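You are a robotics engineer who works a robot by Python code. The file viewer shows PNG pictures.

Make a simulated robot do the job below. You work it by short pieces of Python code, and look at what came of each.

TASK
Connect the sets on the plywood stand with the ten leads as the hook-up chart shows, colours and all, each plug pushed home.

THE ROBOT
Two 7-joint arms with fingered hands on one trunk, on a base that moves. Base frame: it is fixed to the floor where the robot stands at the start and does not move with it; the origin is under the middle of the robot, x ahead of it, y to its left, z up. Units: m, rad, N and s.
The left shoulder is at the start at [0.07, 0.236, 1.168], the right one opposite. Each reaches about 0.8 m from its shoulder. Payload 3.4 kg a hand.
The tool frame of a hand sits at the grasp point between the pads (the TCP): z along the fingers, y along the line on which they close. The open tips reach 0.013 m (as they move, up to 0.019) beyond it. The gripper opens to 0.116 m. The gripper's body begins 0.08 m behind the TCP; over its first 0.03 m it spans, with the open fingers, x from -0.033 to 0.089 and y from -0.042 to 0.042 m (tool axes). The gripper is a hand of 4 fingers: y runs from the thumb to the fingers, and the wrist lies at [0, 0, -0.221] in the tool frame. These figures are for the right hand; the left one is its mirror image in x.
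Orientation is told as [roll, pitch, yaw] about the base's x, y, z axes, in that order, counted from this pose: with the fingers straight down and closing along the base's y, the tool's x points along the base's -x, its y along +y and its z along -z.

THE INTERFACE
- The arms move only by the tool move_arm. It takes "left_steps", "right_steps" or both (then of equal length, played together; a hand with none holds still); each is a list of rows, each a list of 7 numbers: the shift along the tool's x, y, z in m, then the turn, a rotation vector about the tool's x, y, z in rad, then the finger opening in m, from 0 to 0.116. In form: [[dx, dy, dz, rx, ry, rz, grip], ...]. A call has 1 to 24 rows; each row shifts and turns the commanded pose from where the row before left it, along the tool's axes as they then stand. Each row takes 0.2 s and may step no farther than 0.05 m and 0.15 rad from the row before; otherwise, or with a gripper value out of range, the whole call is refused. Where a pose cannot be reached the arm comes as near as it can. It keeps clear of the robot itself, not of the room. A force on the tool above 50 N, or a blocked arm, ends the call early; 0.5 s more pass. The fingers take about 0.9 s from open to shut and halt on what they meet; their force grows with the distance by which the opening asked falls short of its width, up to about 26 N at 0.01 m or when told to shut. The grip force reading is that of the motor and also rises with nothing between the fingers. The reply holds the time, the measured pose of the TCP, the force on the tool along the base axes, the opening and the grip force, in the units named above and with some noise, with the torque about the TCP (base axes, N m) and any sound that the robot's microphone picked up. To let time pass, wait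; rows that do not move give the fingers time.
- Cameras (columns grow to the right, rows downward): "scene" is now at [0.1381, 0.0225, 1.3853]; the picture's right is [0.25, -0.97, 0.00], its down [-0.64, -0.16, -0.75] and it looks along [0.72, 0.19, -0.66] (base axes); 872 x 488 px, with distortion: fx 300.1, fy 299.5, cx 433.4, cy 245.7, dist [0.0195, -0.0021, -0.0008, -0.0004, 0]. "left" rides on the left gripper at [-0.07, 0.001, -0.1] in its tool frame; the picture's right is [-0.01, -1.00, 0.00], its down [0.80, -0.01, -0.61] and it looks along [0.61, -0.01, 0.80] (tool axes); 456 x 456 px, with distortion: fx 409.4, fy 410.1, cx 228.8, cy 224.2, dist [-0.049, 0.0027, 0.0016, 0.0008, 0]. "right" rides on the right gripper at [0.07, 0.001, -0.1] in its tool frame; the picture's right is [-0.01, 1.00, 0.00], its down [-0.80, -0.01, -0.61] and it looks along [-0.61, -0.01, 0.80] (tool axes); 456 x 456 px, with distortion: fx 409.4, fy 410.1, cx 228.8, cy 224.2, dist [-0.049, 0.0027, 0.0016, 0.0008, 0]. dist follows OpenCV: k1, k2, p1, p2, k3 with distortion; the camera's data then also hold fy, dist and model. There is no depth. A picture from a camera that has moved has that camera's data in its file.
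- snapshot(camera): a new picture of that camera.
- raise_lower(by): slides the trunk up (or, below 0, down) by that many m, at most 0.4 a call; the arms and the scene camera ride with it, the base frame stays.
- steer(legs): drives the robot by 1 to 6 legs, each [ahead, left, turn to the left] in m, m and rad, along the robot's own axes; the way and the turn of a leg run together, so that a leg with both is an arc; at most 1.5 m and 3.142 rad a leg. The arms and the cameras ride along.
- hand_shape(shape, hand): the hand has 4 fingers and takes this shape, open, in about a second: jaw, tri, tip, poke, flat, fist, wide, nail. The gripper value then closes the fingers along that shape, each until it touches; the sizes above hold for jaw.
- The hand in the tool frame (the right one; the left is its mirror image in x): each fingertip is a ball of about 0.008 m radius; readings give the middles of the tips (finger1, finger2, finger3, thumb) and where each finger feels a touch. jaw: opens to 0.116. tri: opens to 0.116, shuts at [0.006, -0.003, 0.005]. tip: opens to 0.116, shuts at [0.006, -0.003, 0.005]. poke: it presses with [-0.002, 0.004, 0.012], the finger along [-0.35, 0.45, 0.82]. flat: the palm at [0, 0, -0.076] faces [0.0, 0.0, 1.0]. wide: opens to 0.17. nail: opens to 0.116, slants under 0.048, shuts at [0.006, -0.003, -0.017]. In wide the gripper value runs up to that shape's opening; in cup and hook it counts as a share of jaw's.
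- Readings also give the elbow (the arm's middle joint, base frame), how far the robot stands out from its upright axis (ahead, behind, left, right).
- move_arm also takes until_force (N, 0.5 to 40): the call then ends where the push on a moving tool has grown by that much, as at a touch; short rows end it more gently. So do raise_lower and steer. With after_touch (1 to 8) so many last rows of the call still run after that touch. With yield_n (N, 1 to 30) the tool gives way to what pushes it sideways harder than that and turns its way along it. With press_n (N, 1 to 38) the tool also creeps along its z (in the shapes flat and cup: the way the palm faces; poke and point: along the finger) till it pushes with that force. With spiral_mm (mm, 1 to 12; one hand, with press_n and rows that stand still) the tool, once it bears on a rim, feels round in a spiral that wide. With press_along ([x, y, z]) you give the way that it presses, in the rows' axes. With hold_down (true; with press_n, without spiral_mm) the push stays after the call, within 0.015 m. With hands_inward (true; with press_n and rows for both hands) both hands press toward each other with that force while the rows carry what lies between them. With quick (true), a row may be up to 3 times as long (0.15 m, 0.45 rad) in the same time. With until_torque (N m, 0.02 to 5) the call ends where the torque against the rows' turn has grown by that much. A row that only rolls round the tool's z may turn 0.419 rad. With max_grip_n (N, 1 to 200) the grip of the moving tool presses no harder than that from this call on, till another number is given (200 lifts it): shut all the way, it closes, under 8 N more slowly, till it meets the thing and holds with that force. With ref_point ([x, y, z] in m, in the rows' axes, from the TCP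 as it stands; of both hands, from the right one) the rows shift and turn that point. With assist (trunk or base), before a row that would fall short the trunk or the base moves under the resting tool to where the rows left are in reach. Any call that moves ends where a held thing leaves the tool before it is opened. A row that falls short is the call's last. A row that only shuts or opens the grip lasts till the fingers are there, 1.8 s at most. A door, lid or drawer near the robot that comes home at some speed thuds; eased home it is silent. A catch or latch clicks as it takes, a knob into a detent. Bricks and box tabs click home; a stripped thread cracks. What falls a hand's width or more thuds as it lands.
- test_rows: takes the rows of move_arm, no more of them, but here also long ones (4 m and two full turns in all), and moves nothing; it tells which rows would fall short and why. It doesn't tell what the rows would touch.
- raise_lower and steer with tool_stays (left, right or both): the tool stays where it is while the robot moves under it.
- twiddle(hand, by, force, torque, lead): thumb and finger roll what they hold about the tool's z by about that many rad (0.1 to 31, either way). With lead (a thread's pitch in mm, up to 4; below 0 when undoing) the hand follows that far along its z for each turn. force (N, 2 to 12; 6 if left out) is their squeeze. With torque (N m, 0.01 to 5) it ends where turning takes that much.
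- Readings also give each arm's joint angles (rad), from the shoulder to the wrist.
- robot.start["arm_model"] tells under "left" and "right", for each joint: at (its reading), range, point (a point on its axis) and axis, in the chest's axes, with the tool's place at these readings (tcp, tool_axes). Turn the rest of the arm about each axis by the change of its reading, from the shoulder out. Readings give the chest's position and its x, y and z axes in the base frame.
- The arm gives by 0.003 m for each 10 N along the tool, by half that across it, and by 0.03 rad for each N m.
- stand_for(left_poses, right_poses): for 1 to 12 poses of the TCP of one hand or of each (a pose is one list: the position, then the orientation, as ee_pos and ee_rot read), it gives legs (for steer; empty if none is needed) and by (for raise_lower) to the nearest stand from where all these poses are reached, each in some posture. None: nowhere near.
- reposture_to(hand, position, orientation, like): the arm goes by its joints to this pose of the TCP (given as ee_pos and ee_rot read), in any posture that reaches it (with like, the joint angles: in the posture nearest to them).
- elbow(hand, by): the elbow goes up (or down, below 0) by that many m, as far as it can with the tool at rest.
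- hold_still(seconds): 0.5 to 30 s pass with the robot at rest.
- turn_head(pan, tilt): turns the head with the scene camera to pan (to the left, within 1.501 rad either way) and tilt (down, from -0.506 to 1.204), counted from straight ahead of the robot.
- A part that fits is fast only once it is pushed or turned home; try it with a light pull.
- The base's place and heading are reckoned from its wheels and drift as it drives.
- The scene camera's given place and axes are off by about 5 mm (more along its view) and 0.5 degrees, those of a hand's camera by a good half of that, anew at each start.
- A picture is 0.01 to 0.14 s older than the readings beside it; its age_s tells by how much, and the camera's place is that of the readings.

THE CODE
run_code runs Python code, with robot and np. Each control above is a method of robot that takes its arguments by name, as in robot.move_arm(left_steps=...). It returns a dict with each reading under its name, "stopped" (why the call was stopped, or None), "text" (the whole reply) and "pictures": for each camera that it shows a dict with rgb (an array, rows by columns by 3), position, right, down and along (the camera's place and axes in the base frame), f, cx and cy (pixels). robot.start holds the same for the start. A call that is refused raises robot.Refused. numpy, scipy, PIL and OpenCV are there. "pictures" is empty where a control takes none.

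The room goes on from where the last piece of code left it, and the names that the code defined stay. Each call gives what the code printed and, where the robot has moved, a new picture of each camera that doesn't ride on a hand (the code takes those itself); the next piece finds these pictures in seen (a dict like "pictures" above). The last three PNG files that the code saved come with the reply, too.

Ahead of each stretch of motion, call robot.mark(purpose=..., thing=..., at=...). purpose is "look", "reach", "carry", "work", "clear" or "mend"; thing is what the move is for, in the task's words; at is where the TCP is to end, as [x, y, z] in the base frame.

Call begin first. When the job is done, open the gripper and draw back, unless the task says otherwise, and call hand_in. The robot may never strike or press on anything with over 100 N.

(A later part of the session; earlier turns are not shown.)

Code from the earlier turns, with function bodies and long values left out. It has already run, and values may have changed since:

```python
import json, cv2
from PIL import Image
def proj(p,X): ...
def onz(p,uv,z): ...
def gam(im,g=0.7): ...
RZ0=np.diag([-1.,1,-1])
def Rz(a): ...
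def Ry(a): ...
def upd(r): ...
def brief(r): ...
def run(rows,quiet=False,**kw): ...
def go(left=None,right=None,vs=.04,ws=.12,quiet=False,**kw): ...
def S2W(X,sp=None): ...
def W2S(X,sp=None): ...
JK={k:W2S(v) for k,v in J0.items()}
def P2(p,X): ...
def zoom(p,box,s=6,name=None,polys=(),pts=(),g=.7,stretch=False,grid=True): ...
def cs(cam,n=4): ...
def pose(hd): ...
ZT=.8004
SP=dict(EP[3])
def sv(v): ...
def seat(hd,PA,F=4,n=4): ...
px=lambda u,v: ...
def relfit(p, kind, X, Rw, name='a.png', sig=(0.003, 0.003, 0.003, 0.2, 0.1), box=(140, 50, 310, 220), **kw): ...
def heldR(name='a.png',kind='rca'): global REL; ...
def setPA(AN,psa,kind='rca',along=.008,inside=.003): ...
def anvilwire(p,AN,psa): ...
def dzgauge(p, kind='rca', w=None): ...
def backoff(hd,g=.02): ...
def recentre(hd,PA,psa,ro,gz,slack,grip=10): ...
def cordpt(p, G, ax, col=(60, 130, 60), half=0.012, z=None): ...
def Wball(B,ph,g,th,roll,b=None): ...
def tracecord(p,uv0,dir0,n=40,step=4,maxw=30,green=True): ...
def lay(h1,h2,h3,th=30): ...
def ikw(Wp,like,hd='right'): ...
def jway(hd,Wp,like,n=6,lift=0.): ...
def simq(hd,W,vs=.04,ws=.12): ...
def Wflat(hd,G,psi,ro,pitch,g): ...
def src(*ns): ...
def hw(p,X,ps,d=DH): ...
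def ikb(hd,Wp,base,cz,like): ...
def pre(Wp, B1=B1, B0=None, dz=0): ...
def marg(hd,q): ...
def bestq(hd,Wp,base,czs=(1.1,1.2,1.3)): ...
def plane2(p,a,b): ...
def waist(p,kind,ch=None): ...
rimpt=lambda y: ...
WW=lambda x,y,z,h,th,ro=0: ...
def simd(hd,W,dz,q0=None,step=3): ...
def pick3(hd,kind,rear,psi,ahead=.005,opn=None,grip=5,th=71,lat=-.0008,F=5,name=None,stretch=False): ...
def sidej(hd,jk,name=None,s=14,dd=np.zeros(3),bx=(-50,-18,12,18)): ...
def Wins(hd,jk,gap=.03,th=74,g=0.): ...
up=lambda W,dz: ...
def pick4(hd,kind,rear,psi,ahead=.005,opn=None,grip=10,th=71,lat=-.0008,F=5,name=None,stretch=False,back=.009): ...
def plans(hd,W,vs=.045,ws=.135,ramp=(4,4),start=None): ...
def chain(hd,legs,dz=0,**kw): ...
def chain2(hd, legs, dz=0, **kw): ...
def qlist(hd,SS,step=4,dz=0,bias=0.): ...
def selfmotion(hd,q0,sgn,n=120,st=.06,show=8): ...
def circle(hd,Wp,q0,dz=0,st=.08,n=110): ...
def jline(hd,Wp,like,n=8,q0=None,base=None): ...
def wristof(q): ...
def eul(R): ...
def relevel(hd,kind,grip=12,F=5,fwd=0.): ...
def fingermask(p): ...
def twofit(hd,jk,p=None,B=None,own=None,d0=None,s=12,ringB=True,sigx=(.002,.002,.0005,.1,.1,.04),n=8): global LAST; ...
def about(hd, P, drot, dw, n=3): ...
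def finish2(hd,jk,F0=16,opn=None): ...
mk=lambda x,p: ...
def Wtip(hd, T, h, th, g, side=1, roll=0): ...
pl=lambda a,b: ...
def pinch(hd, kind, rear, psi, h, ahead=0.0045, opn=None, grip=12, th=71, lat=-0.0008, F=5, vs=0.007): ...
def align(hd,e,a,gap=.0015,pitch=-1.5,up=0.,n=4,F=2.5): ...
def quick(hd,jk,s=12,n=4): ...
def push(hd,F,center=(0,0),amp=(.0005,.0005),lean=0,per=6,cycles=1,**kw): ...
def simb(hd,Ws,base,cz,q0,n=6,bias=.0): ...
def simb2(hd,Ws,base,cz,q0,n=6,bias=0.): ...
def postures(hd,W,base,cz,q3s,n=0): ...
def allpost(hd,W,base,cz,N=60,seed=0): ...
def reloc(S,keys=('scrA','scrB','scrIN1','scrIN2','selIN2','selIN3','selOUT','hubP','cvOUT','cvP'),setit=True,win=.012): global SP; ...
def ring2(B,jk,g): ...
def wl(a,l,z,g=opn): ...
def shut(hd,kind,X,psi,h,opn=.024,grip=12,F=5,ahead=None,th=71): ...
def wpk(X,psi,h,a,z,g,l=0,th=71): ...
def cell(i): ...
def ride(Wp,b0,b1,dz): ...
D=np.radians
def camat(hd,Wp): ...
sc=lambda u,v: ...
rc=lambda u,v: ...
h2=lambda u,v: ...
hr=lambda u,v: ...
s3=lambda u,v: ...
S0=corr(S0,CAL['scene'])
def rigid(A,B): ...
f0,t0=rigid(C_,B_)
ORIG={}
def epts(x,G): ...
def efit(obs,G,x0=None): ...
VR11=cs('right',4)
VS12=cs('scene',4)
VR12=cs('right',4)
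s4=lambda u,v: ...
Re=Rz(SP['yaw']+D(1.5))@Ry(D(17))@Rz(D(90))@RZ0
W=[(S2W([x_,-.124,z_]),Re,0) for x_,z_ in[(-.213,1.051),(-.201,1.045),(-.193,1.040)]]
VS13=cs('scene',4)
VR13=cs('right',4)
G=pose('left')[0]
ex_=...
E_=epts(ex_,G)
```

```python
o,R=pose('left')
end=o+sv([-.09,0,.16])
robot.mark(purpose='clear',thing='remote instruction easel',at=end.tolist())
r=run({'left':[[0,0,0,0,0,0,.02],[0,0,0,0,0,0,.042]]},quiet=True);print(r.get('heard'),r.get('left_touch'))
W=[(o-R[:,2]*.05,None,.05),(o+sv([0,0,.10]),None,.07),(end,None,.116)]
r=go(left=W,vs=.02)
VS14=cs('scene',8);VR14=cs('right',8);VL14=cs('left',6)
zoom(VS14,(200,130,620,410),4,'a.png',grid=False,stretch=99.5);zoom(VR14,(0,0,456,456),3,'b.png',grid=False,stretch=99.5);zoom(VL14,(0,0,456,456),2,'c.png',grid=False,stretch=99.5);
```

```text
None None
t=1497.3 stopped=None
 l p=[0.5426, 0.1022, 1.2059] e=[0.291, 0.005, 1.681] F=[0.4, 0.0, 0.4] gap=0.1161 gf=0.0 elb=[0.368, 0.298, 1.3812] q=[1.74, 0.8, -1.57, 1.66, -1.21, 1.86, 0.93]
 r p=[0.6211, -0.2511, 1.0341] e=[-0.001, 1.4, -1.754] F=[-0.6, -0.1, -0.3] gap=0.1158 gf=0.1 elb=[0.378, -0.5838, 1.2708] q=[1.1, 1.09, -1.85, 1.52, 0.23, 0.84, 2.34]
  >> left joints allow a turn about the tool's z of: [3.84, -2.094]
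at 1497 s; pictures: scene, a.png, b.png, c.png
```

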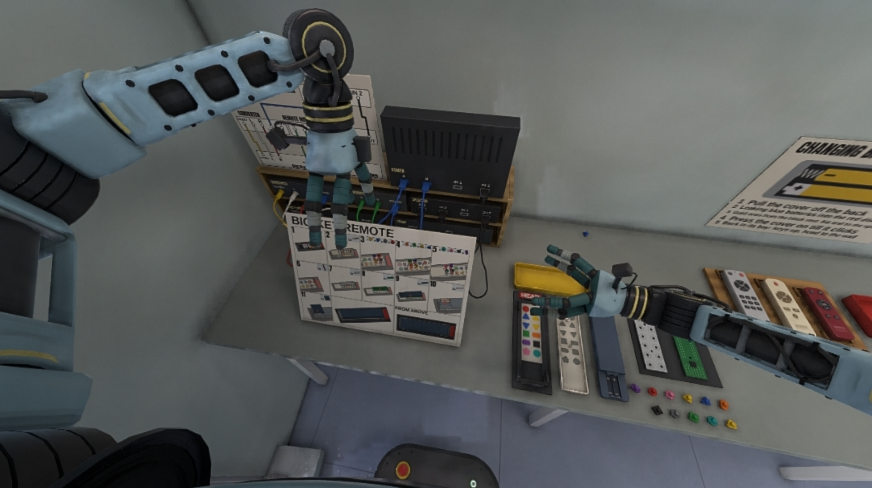

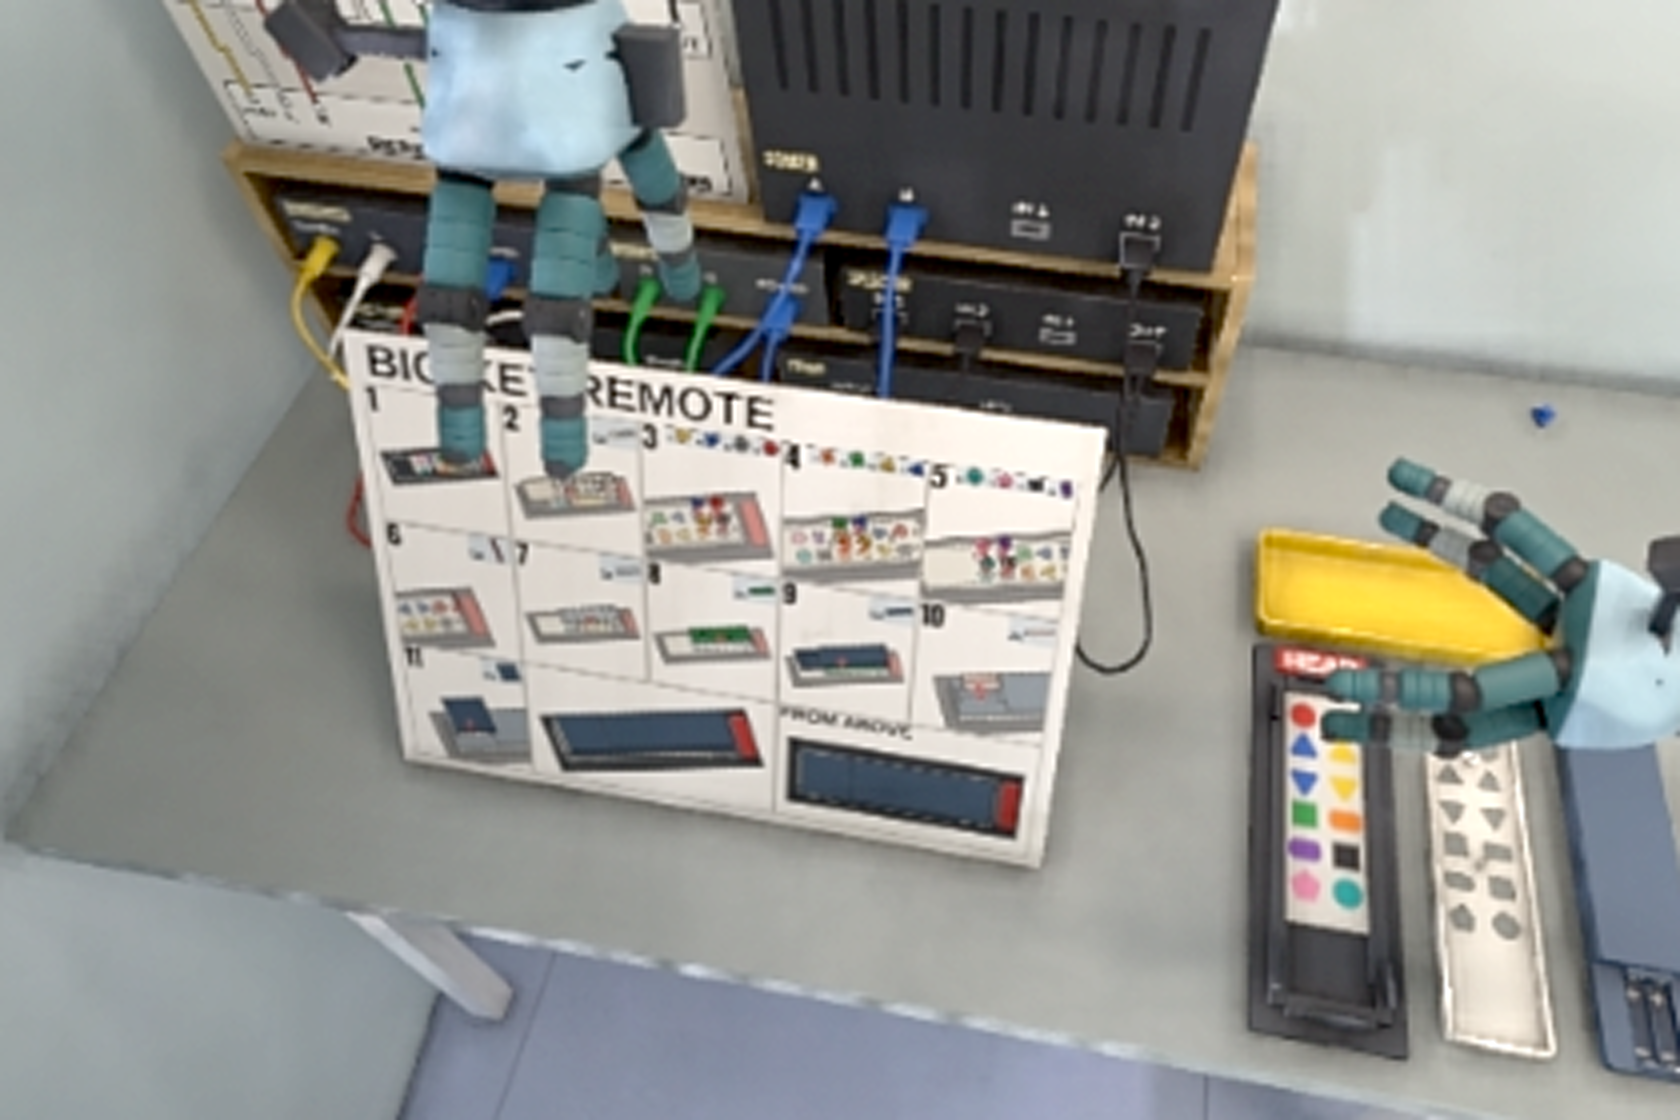

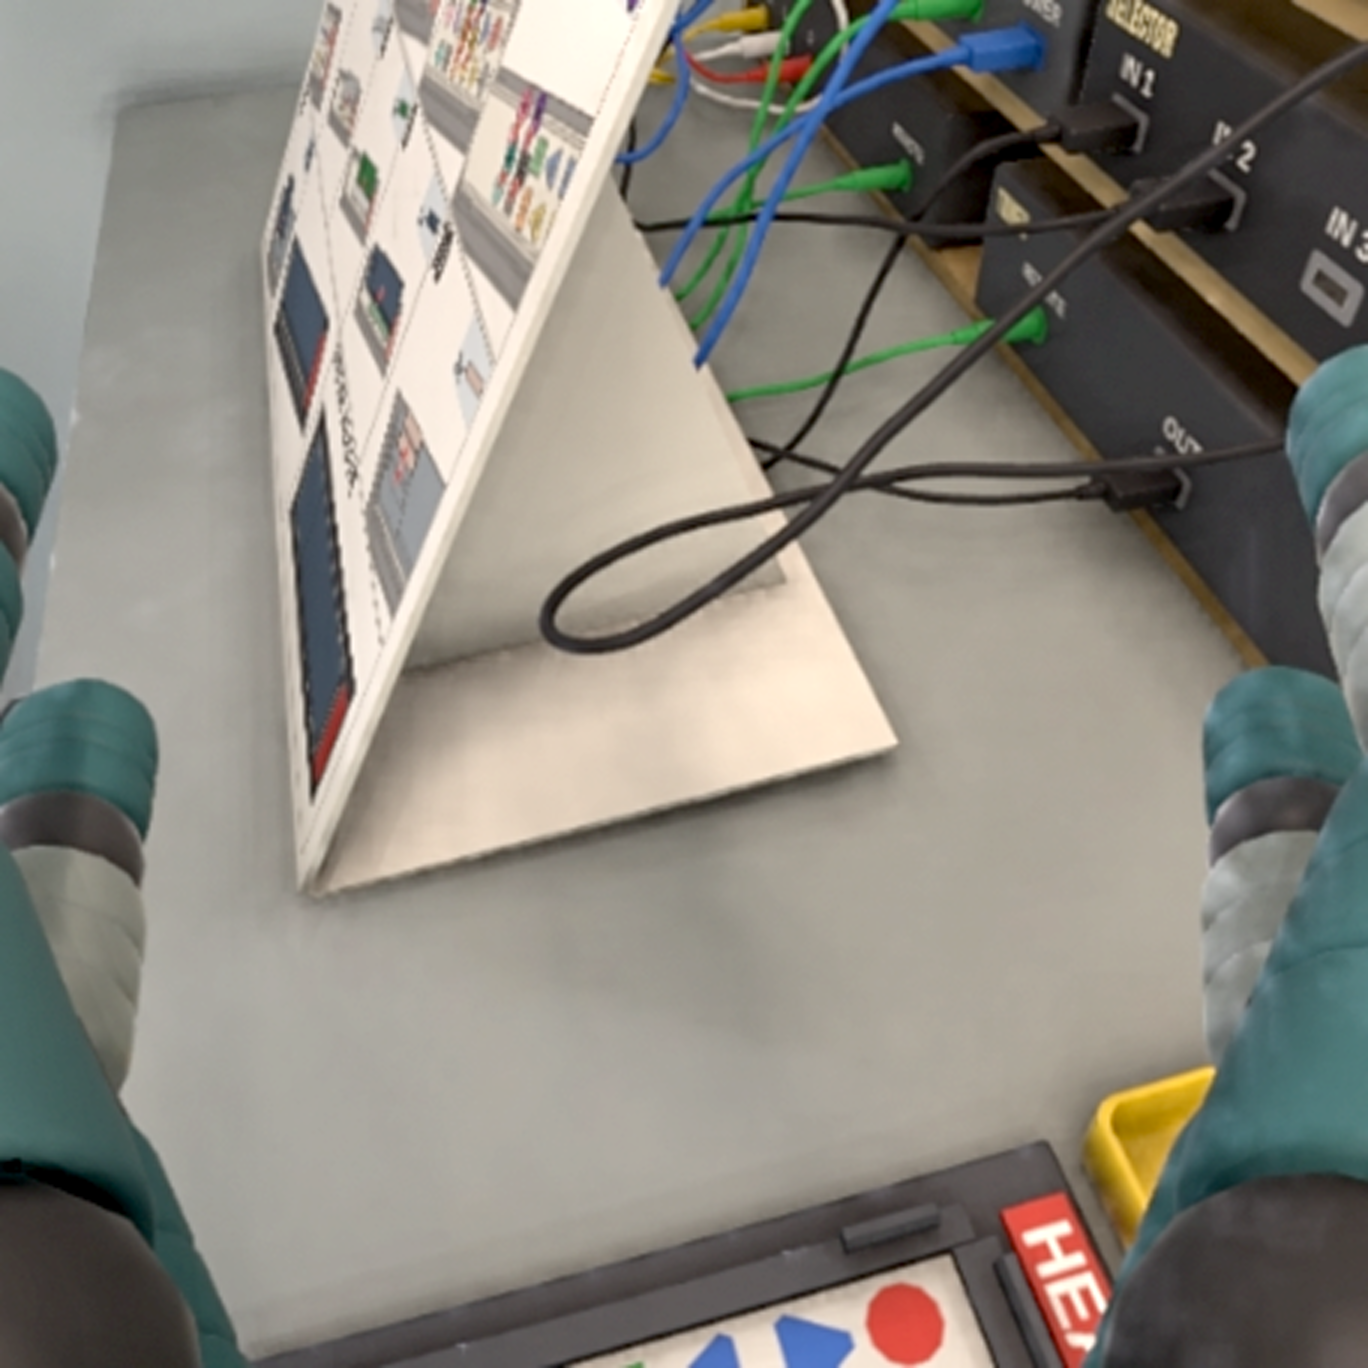

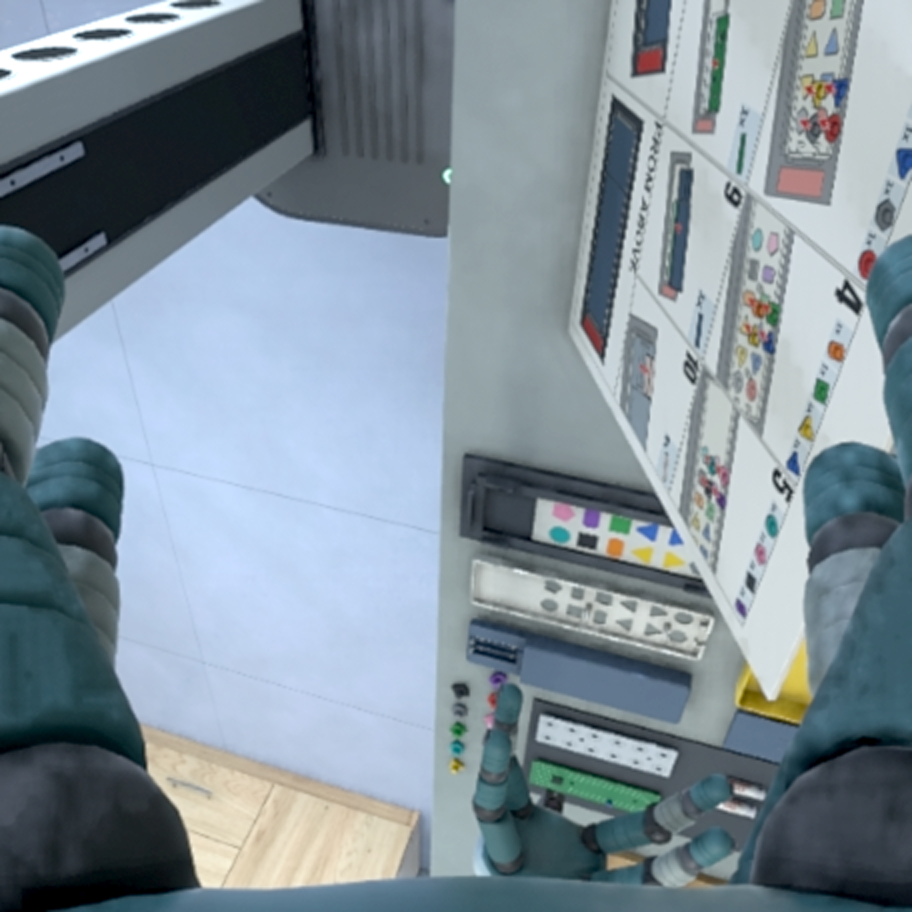

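```python
rowsI=[]
for P_ in(VR11,VR14):
    ims=[]
    for k in('dpRem','tuRem','tuOUT','selIN1','selIN2','hubP'):
        c=P2(P_,S2W(JK[k]))[0];y0=max(int(c[1])-16,0)
        ims.append(zoom(P_,(int(c[0])-38,y0,int(c[0])+12,y0+34),6,None,grid=False,stretch=99.7))
    rowsI.append(np.hstack(ims))
Image.fromarray(np.vstack(rowsI)).save('a.png')
def rect(p_,f_,xr=(.38,1.02),yr=(-1.0,.5),res=.0009,z=ZT+.005):
    xs=np.arange(xr[1],xr[0],-res);ys=np.arange(yr[1],yr[0],-res)
    Gd=np.stack(np.meshgrid(xs,ys,indexing='ij'),-1).reshape(-1,2)
    if f_: Gd=f_(Gd)
    uv=proj(p_,np.c_[Gd,np.full(len(Gd),z)]).reshape(len(xs),len(ys),2).astype(np.float32)
    return cv2.remap(gam(p_['rgb']),uv[...,0],uv[...,1],cv2.INTER_CUBIC)
o0=f0([0,0,0])[:2];M0=Rz(t0)[:2,:2]
Image.fromarray(np.vstack([rect(S0,lambda Gd:(Gd-o0)@M0),rect(VS14,None)])).save('b.png')
for k,uv,z in[('TL',(341,329),1.075),('TR',(1107,428),1.075),('BL',(404,761),.81),('BR',(1041,867),.81)]:
    print(k,np.round((W2S(onz(VS14,s4(*uv),z))-W2S(ORIG[k]))*1e3))
```

```text
TL [-32.   6.  12.]
TR [-31.   9.  12.]
BL [-18.   5.   6.]
BR [-18.   7.   6.]
at 1497 s; pictures: a.png, b.png
```

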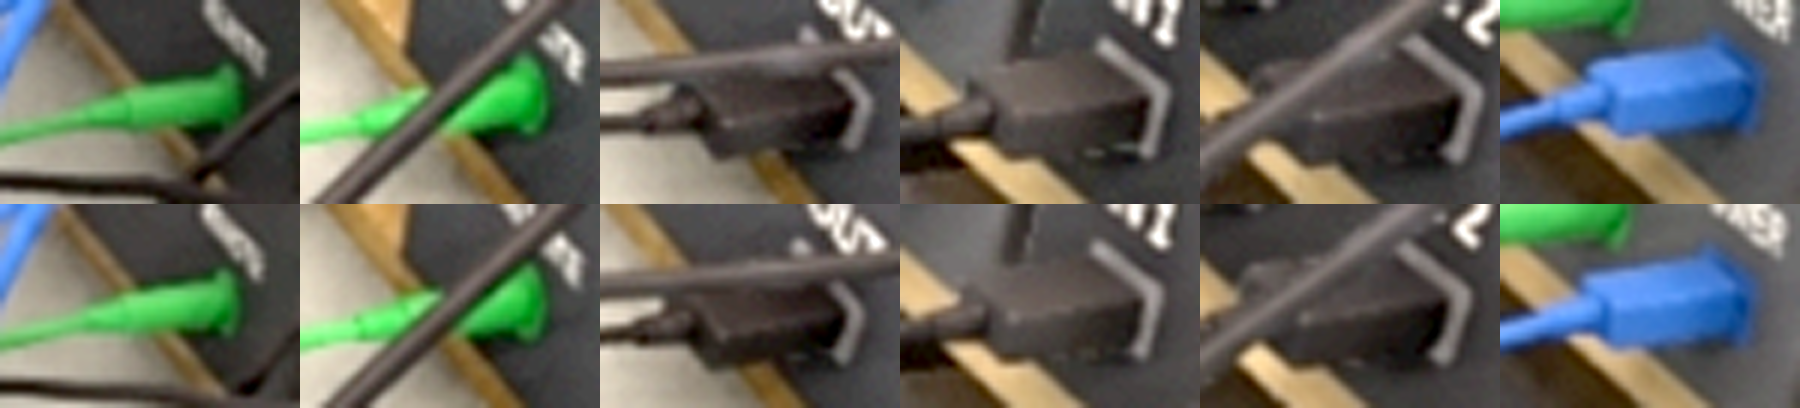

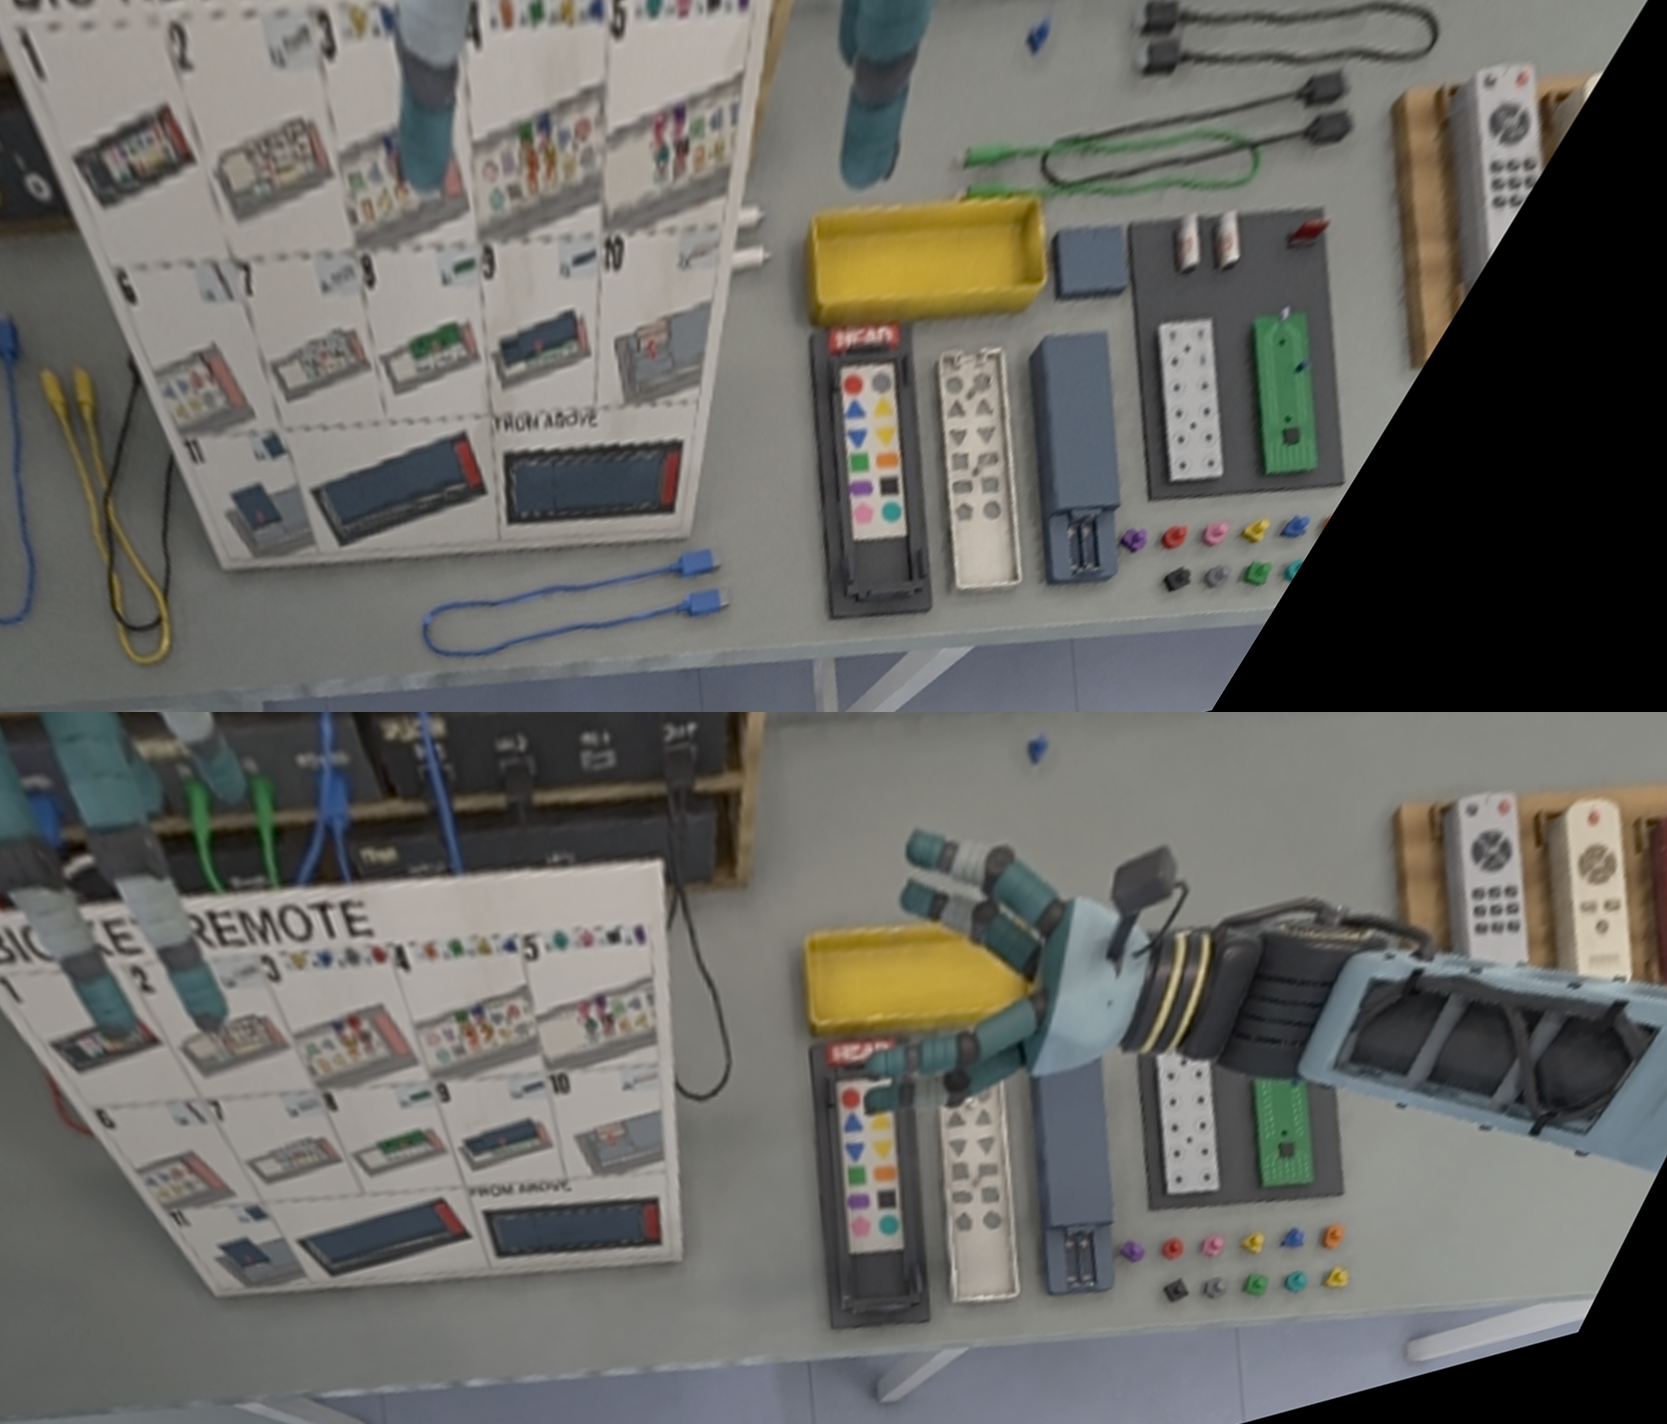

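```python
robot.mark(purpose='clear',thing='plywood stand with the connected sets',at=(pose('left')[0]+sv([-.15,0,0])).tolist())
r=upd(robot.steer(legs=[[-0.15,0.0,0.0]]));brief(r)
VS15=cs('scene',8);VR15=cs('right',6)
zoom(VS15,(230,110,570,350),5,'a.png',grid=False,stretch=99.5);zoom(VR15,(0,0,456,456),2,'b.png',grid=False,stretch=99.5);
```

```text
t=1499.6 stopped=None
 l p=[0.3932, 0.0851, 1.2051] e=[0.292, 0.004, 1.68] F=[-0.6, -0.5, -0.1] gap=0.1161 gf=0.1 elb=[0.2178, 0.2853, 1.3845] q=[1.74, 0.8, -1.57, 1.66, -1.21, 1.86, 0.93]
 r p=[0.4708, -0.2672, 1.0341] e=[0.001, 1.4, -1.752] F=[0.1, -0.5, -0.1] gap=0.1158 gf=0.0 elb=[0.2249, -0.5987, 1.272] q=[1.1, 1.09, -1.85, 1.52, 0.23, 0.84, 2.34]
at 1500 s; pictures: scene, a.png, b.png
```

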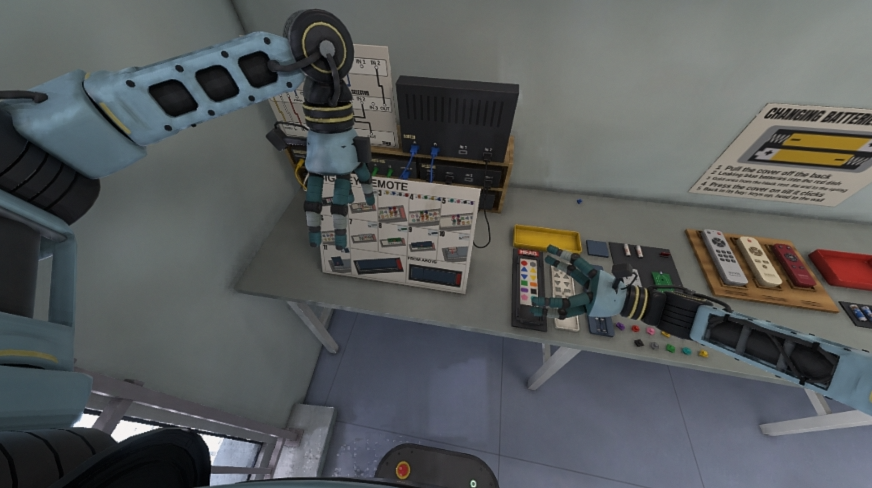

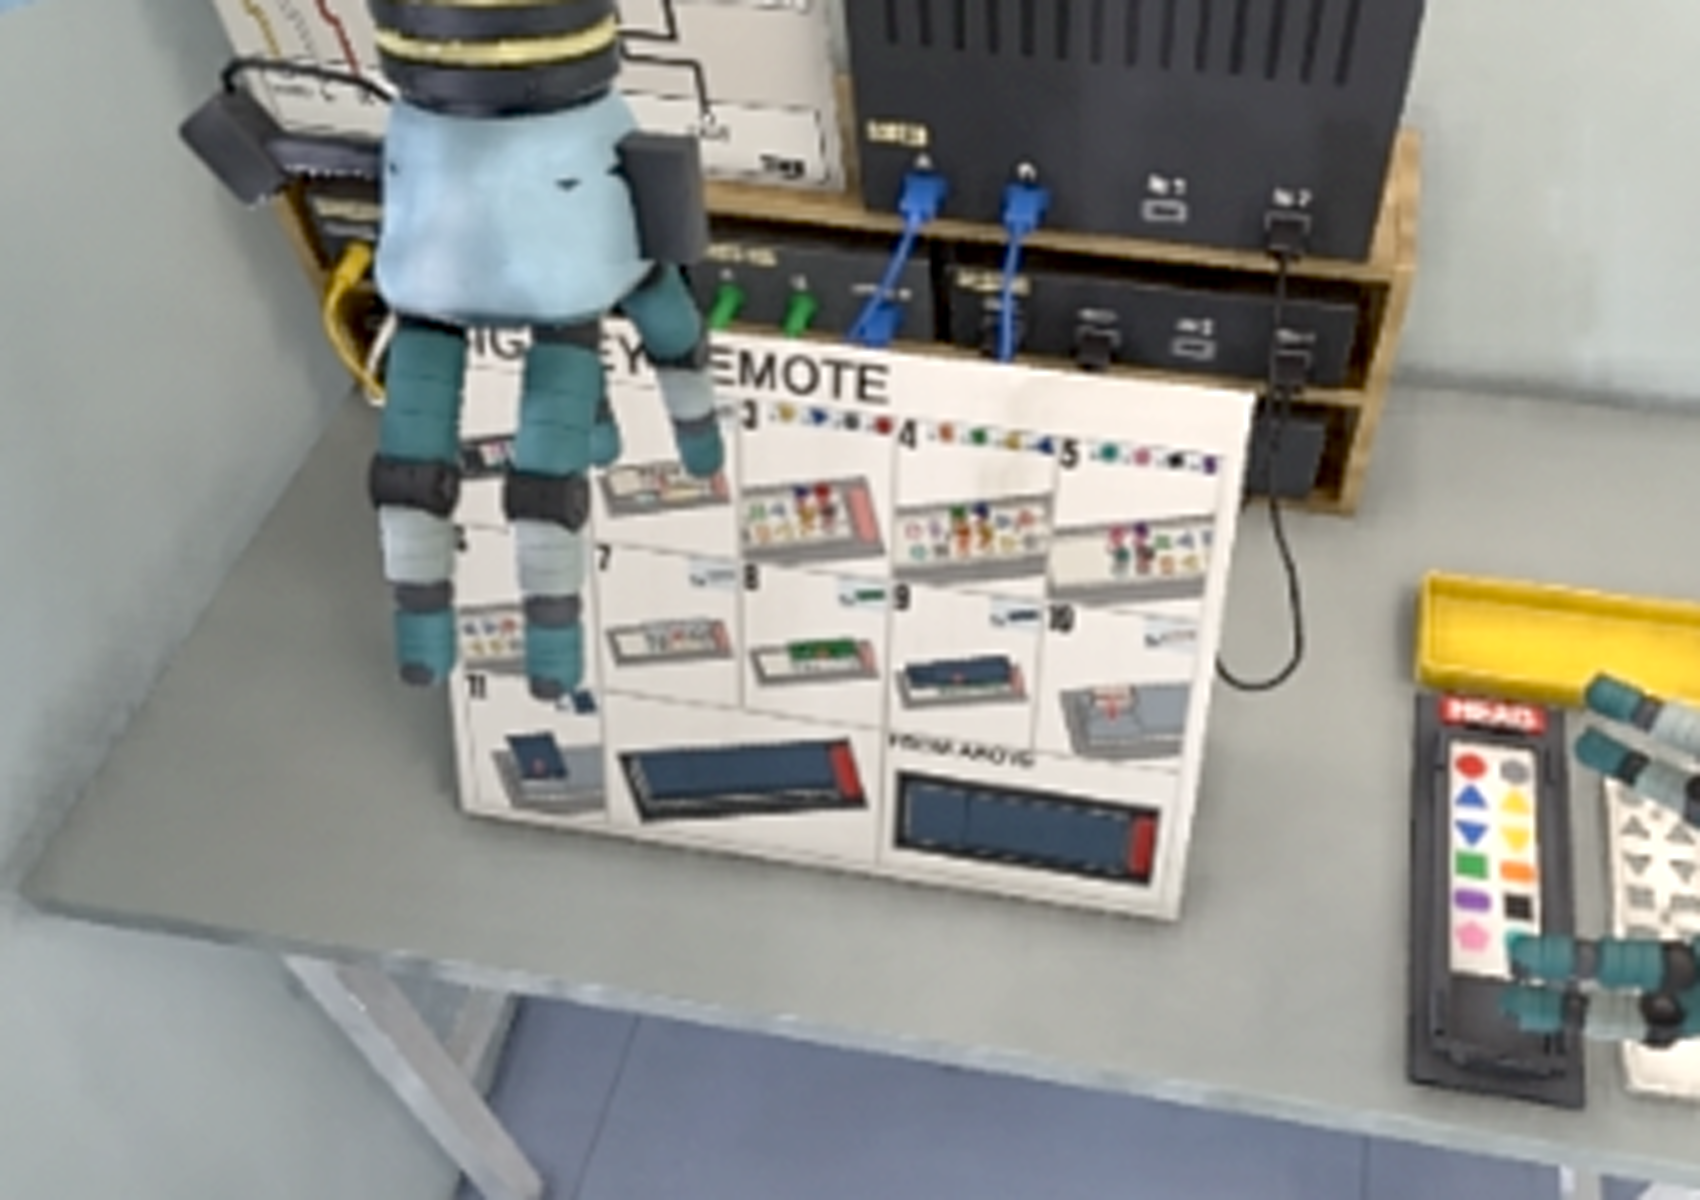

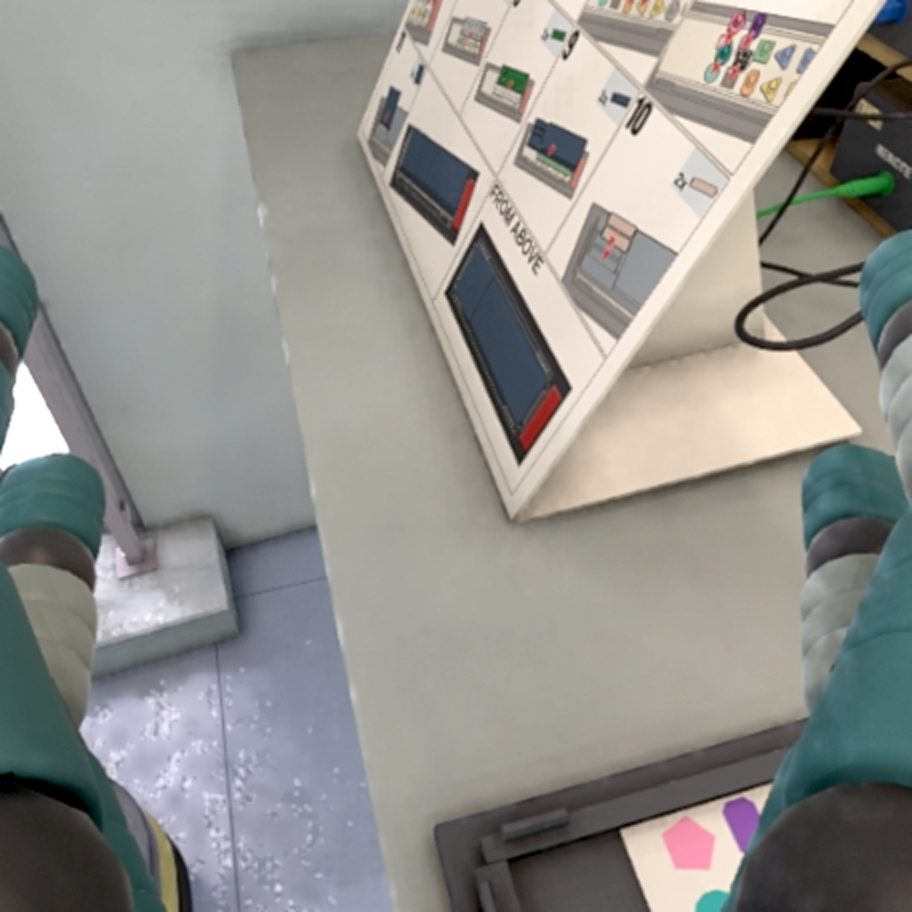

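Request:
hand_in()

```text
Handed in.
```

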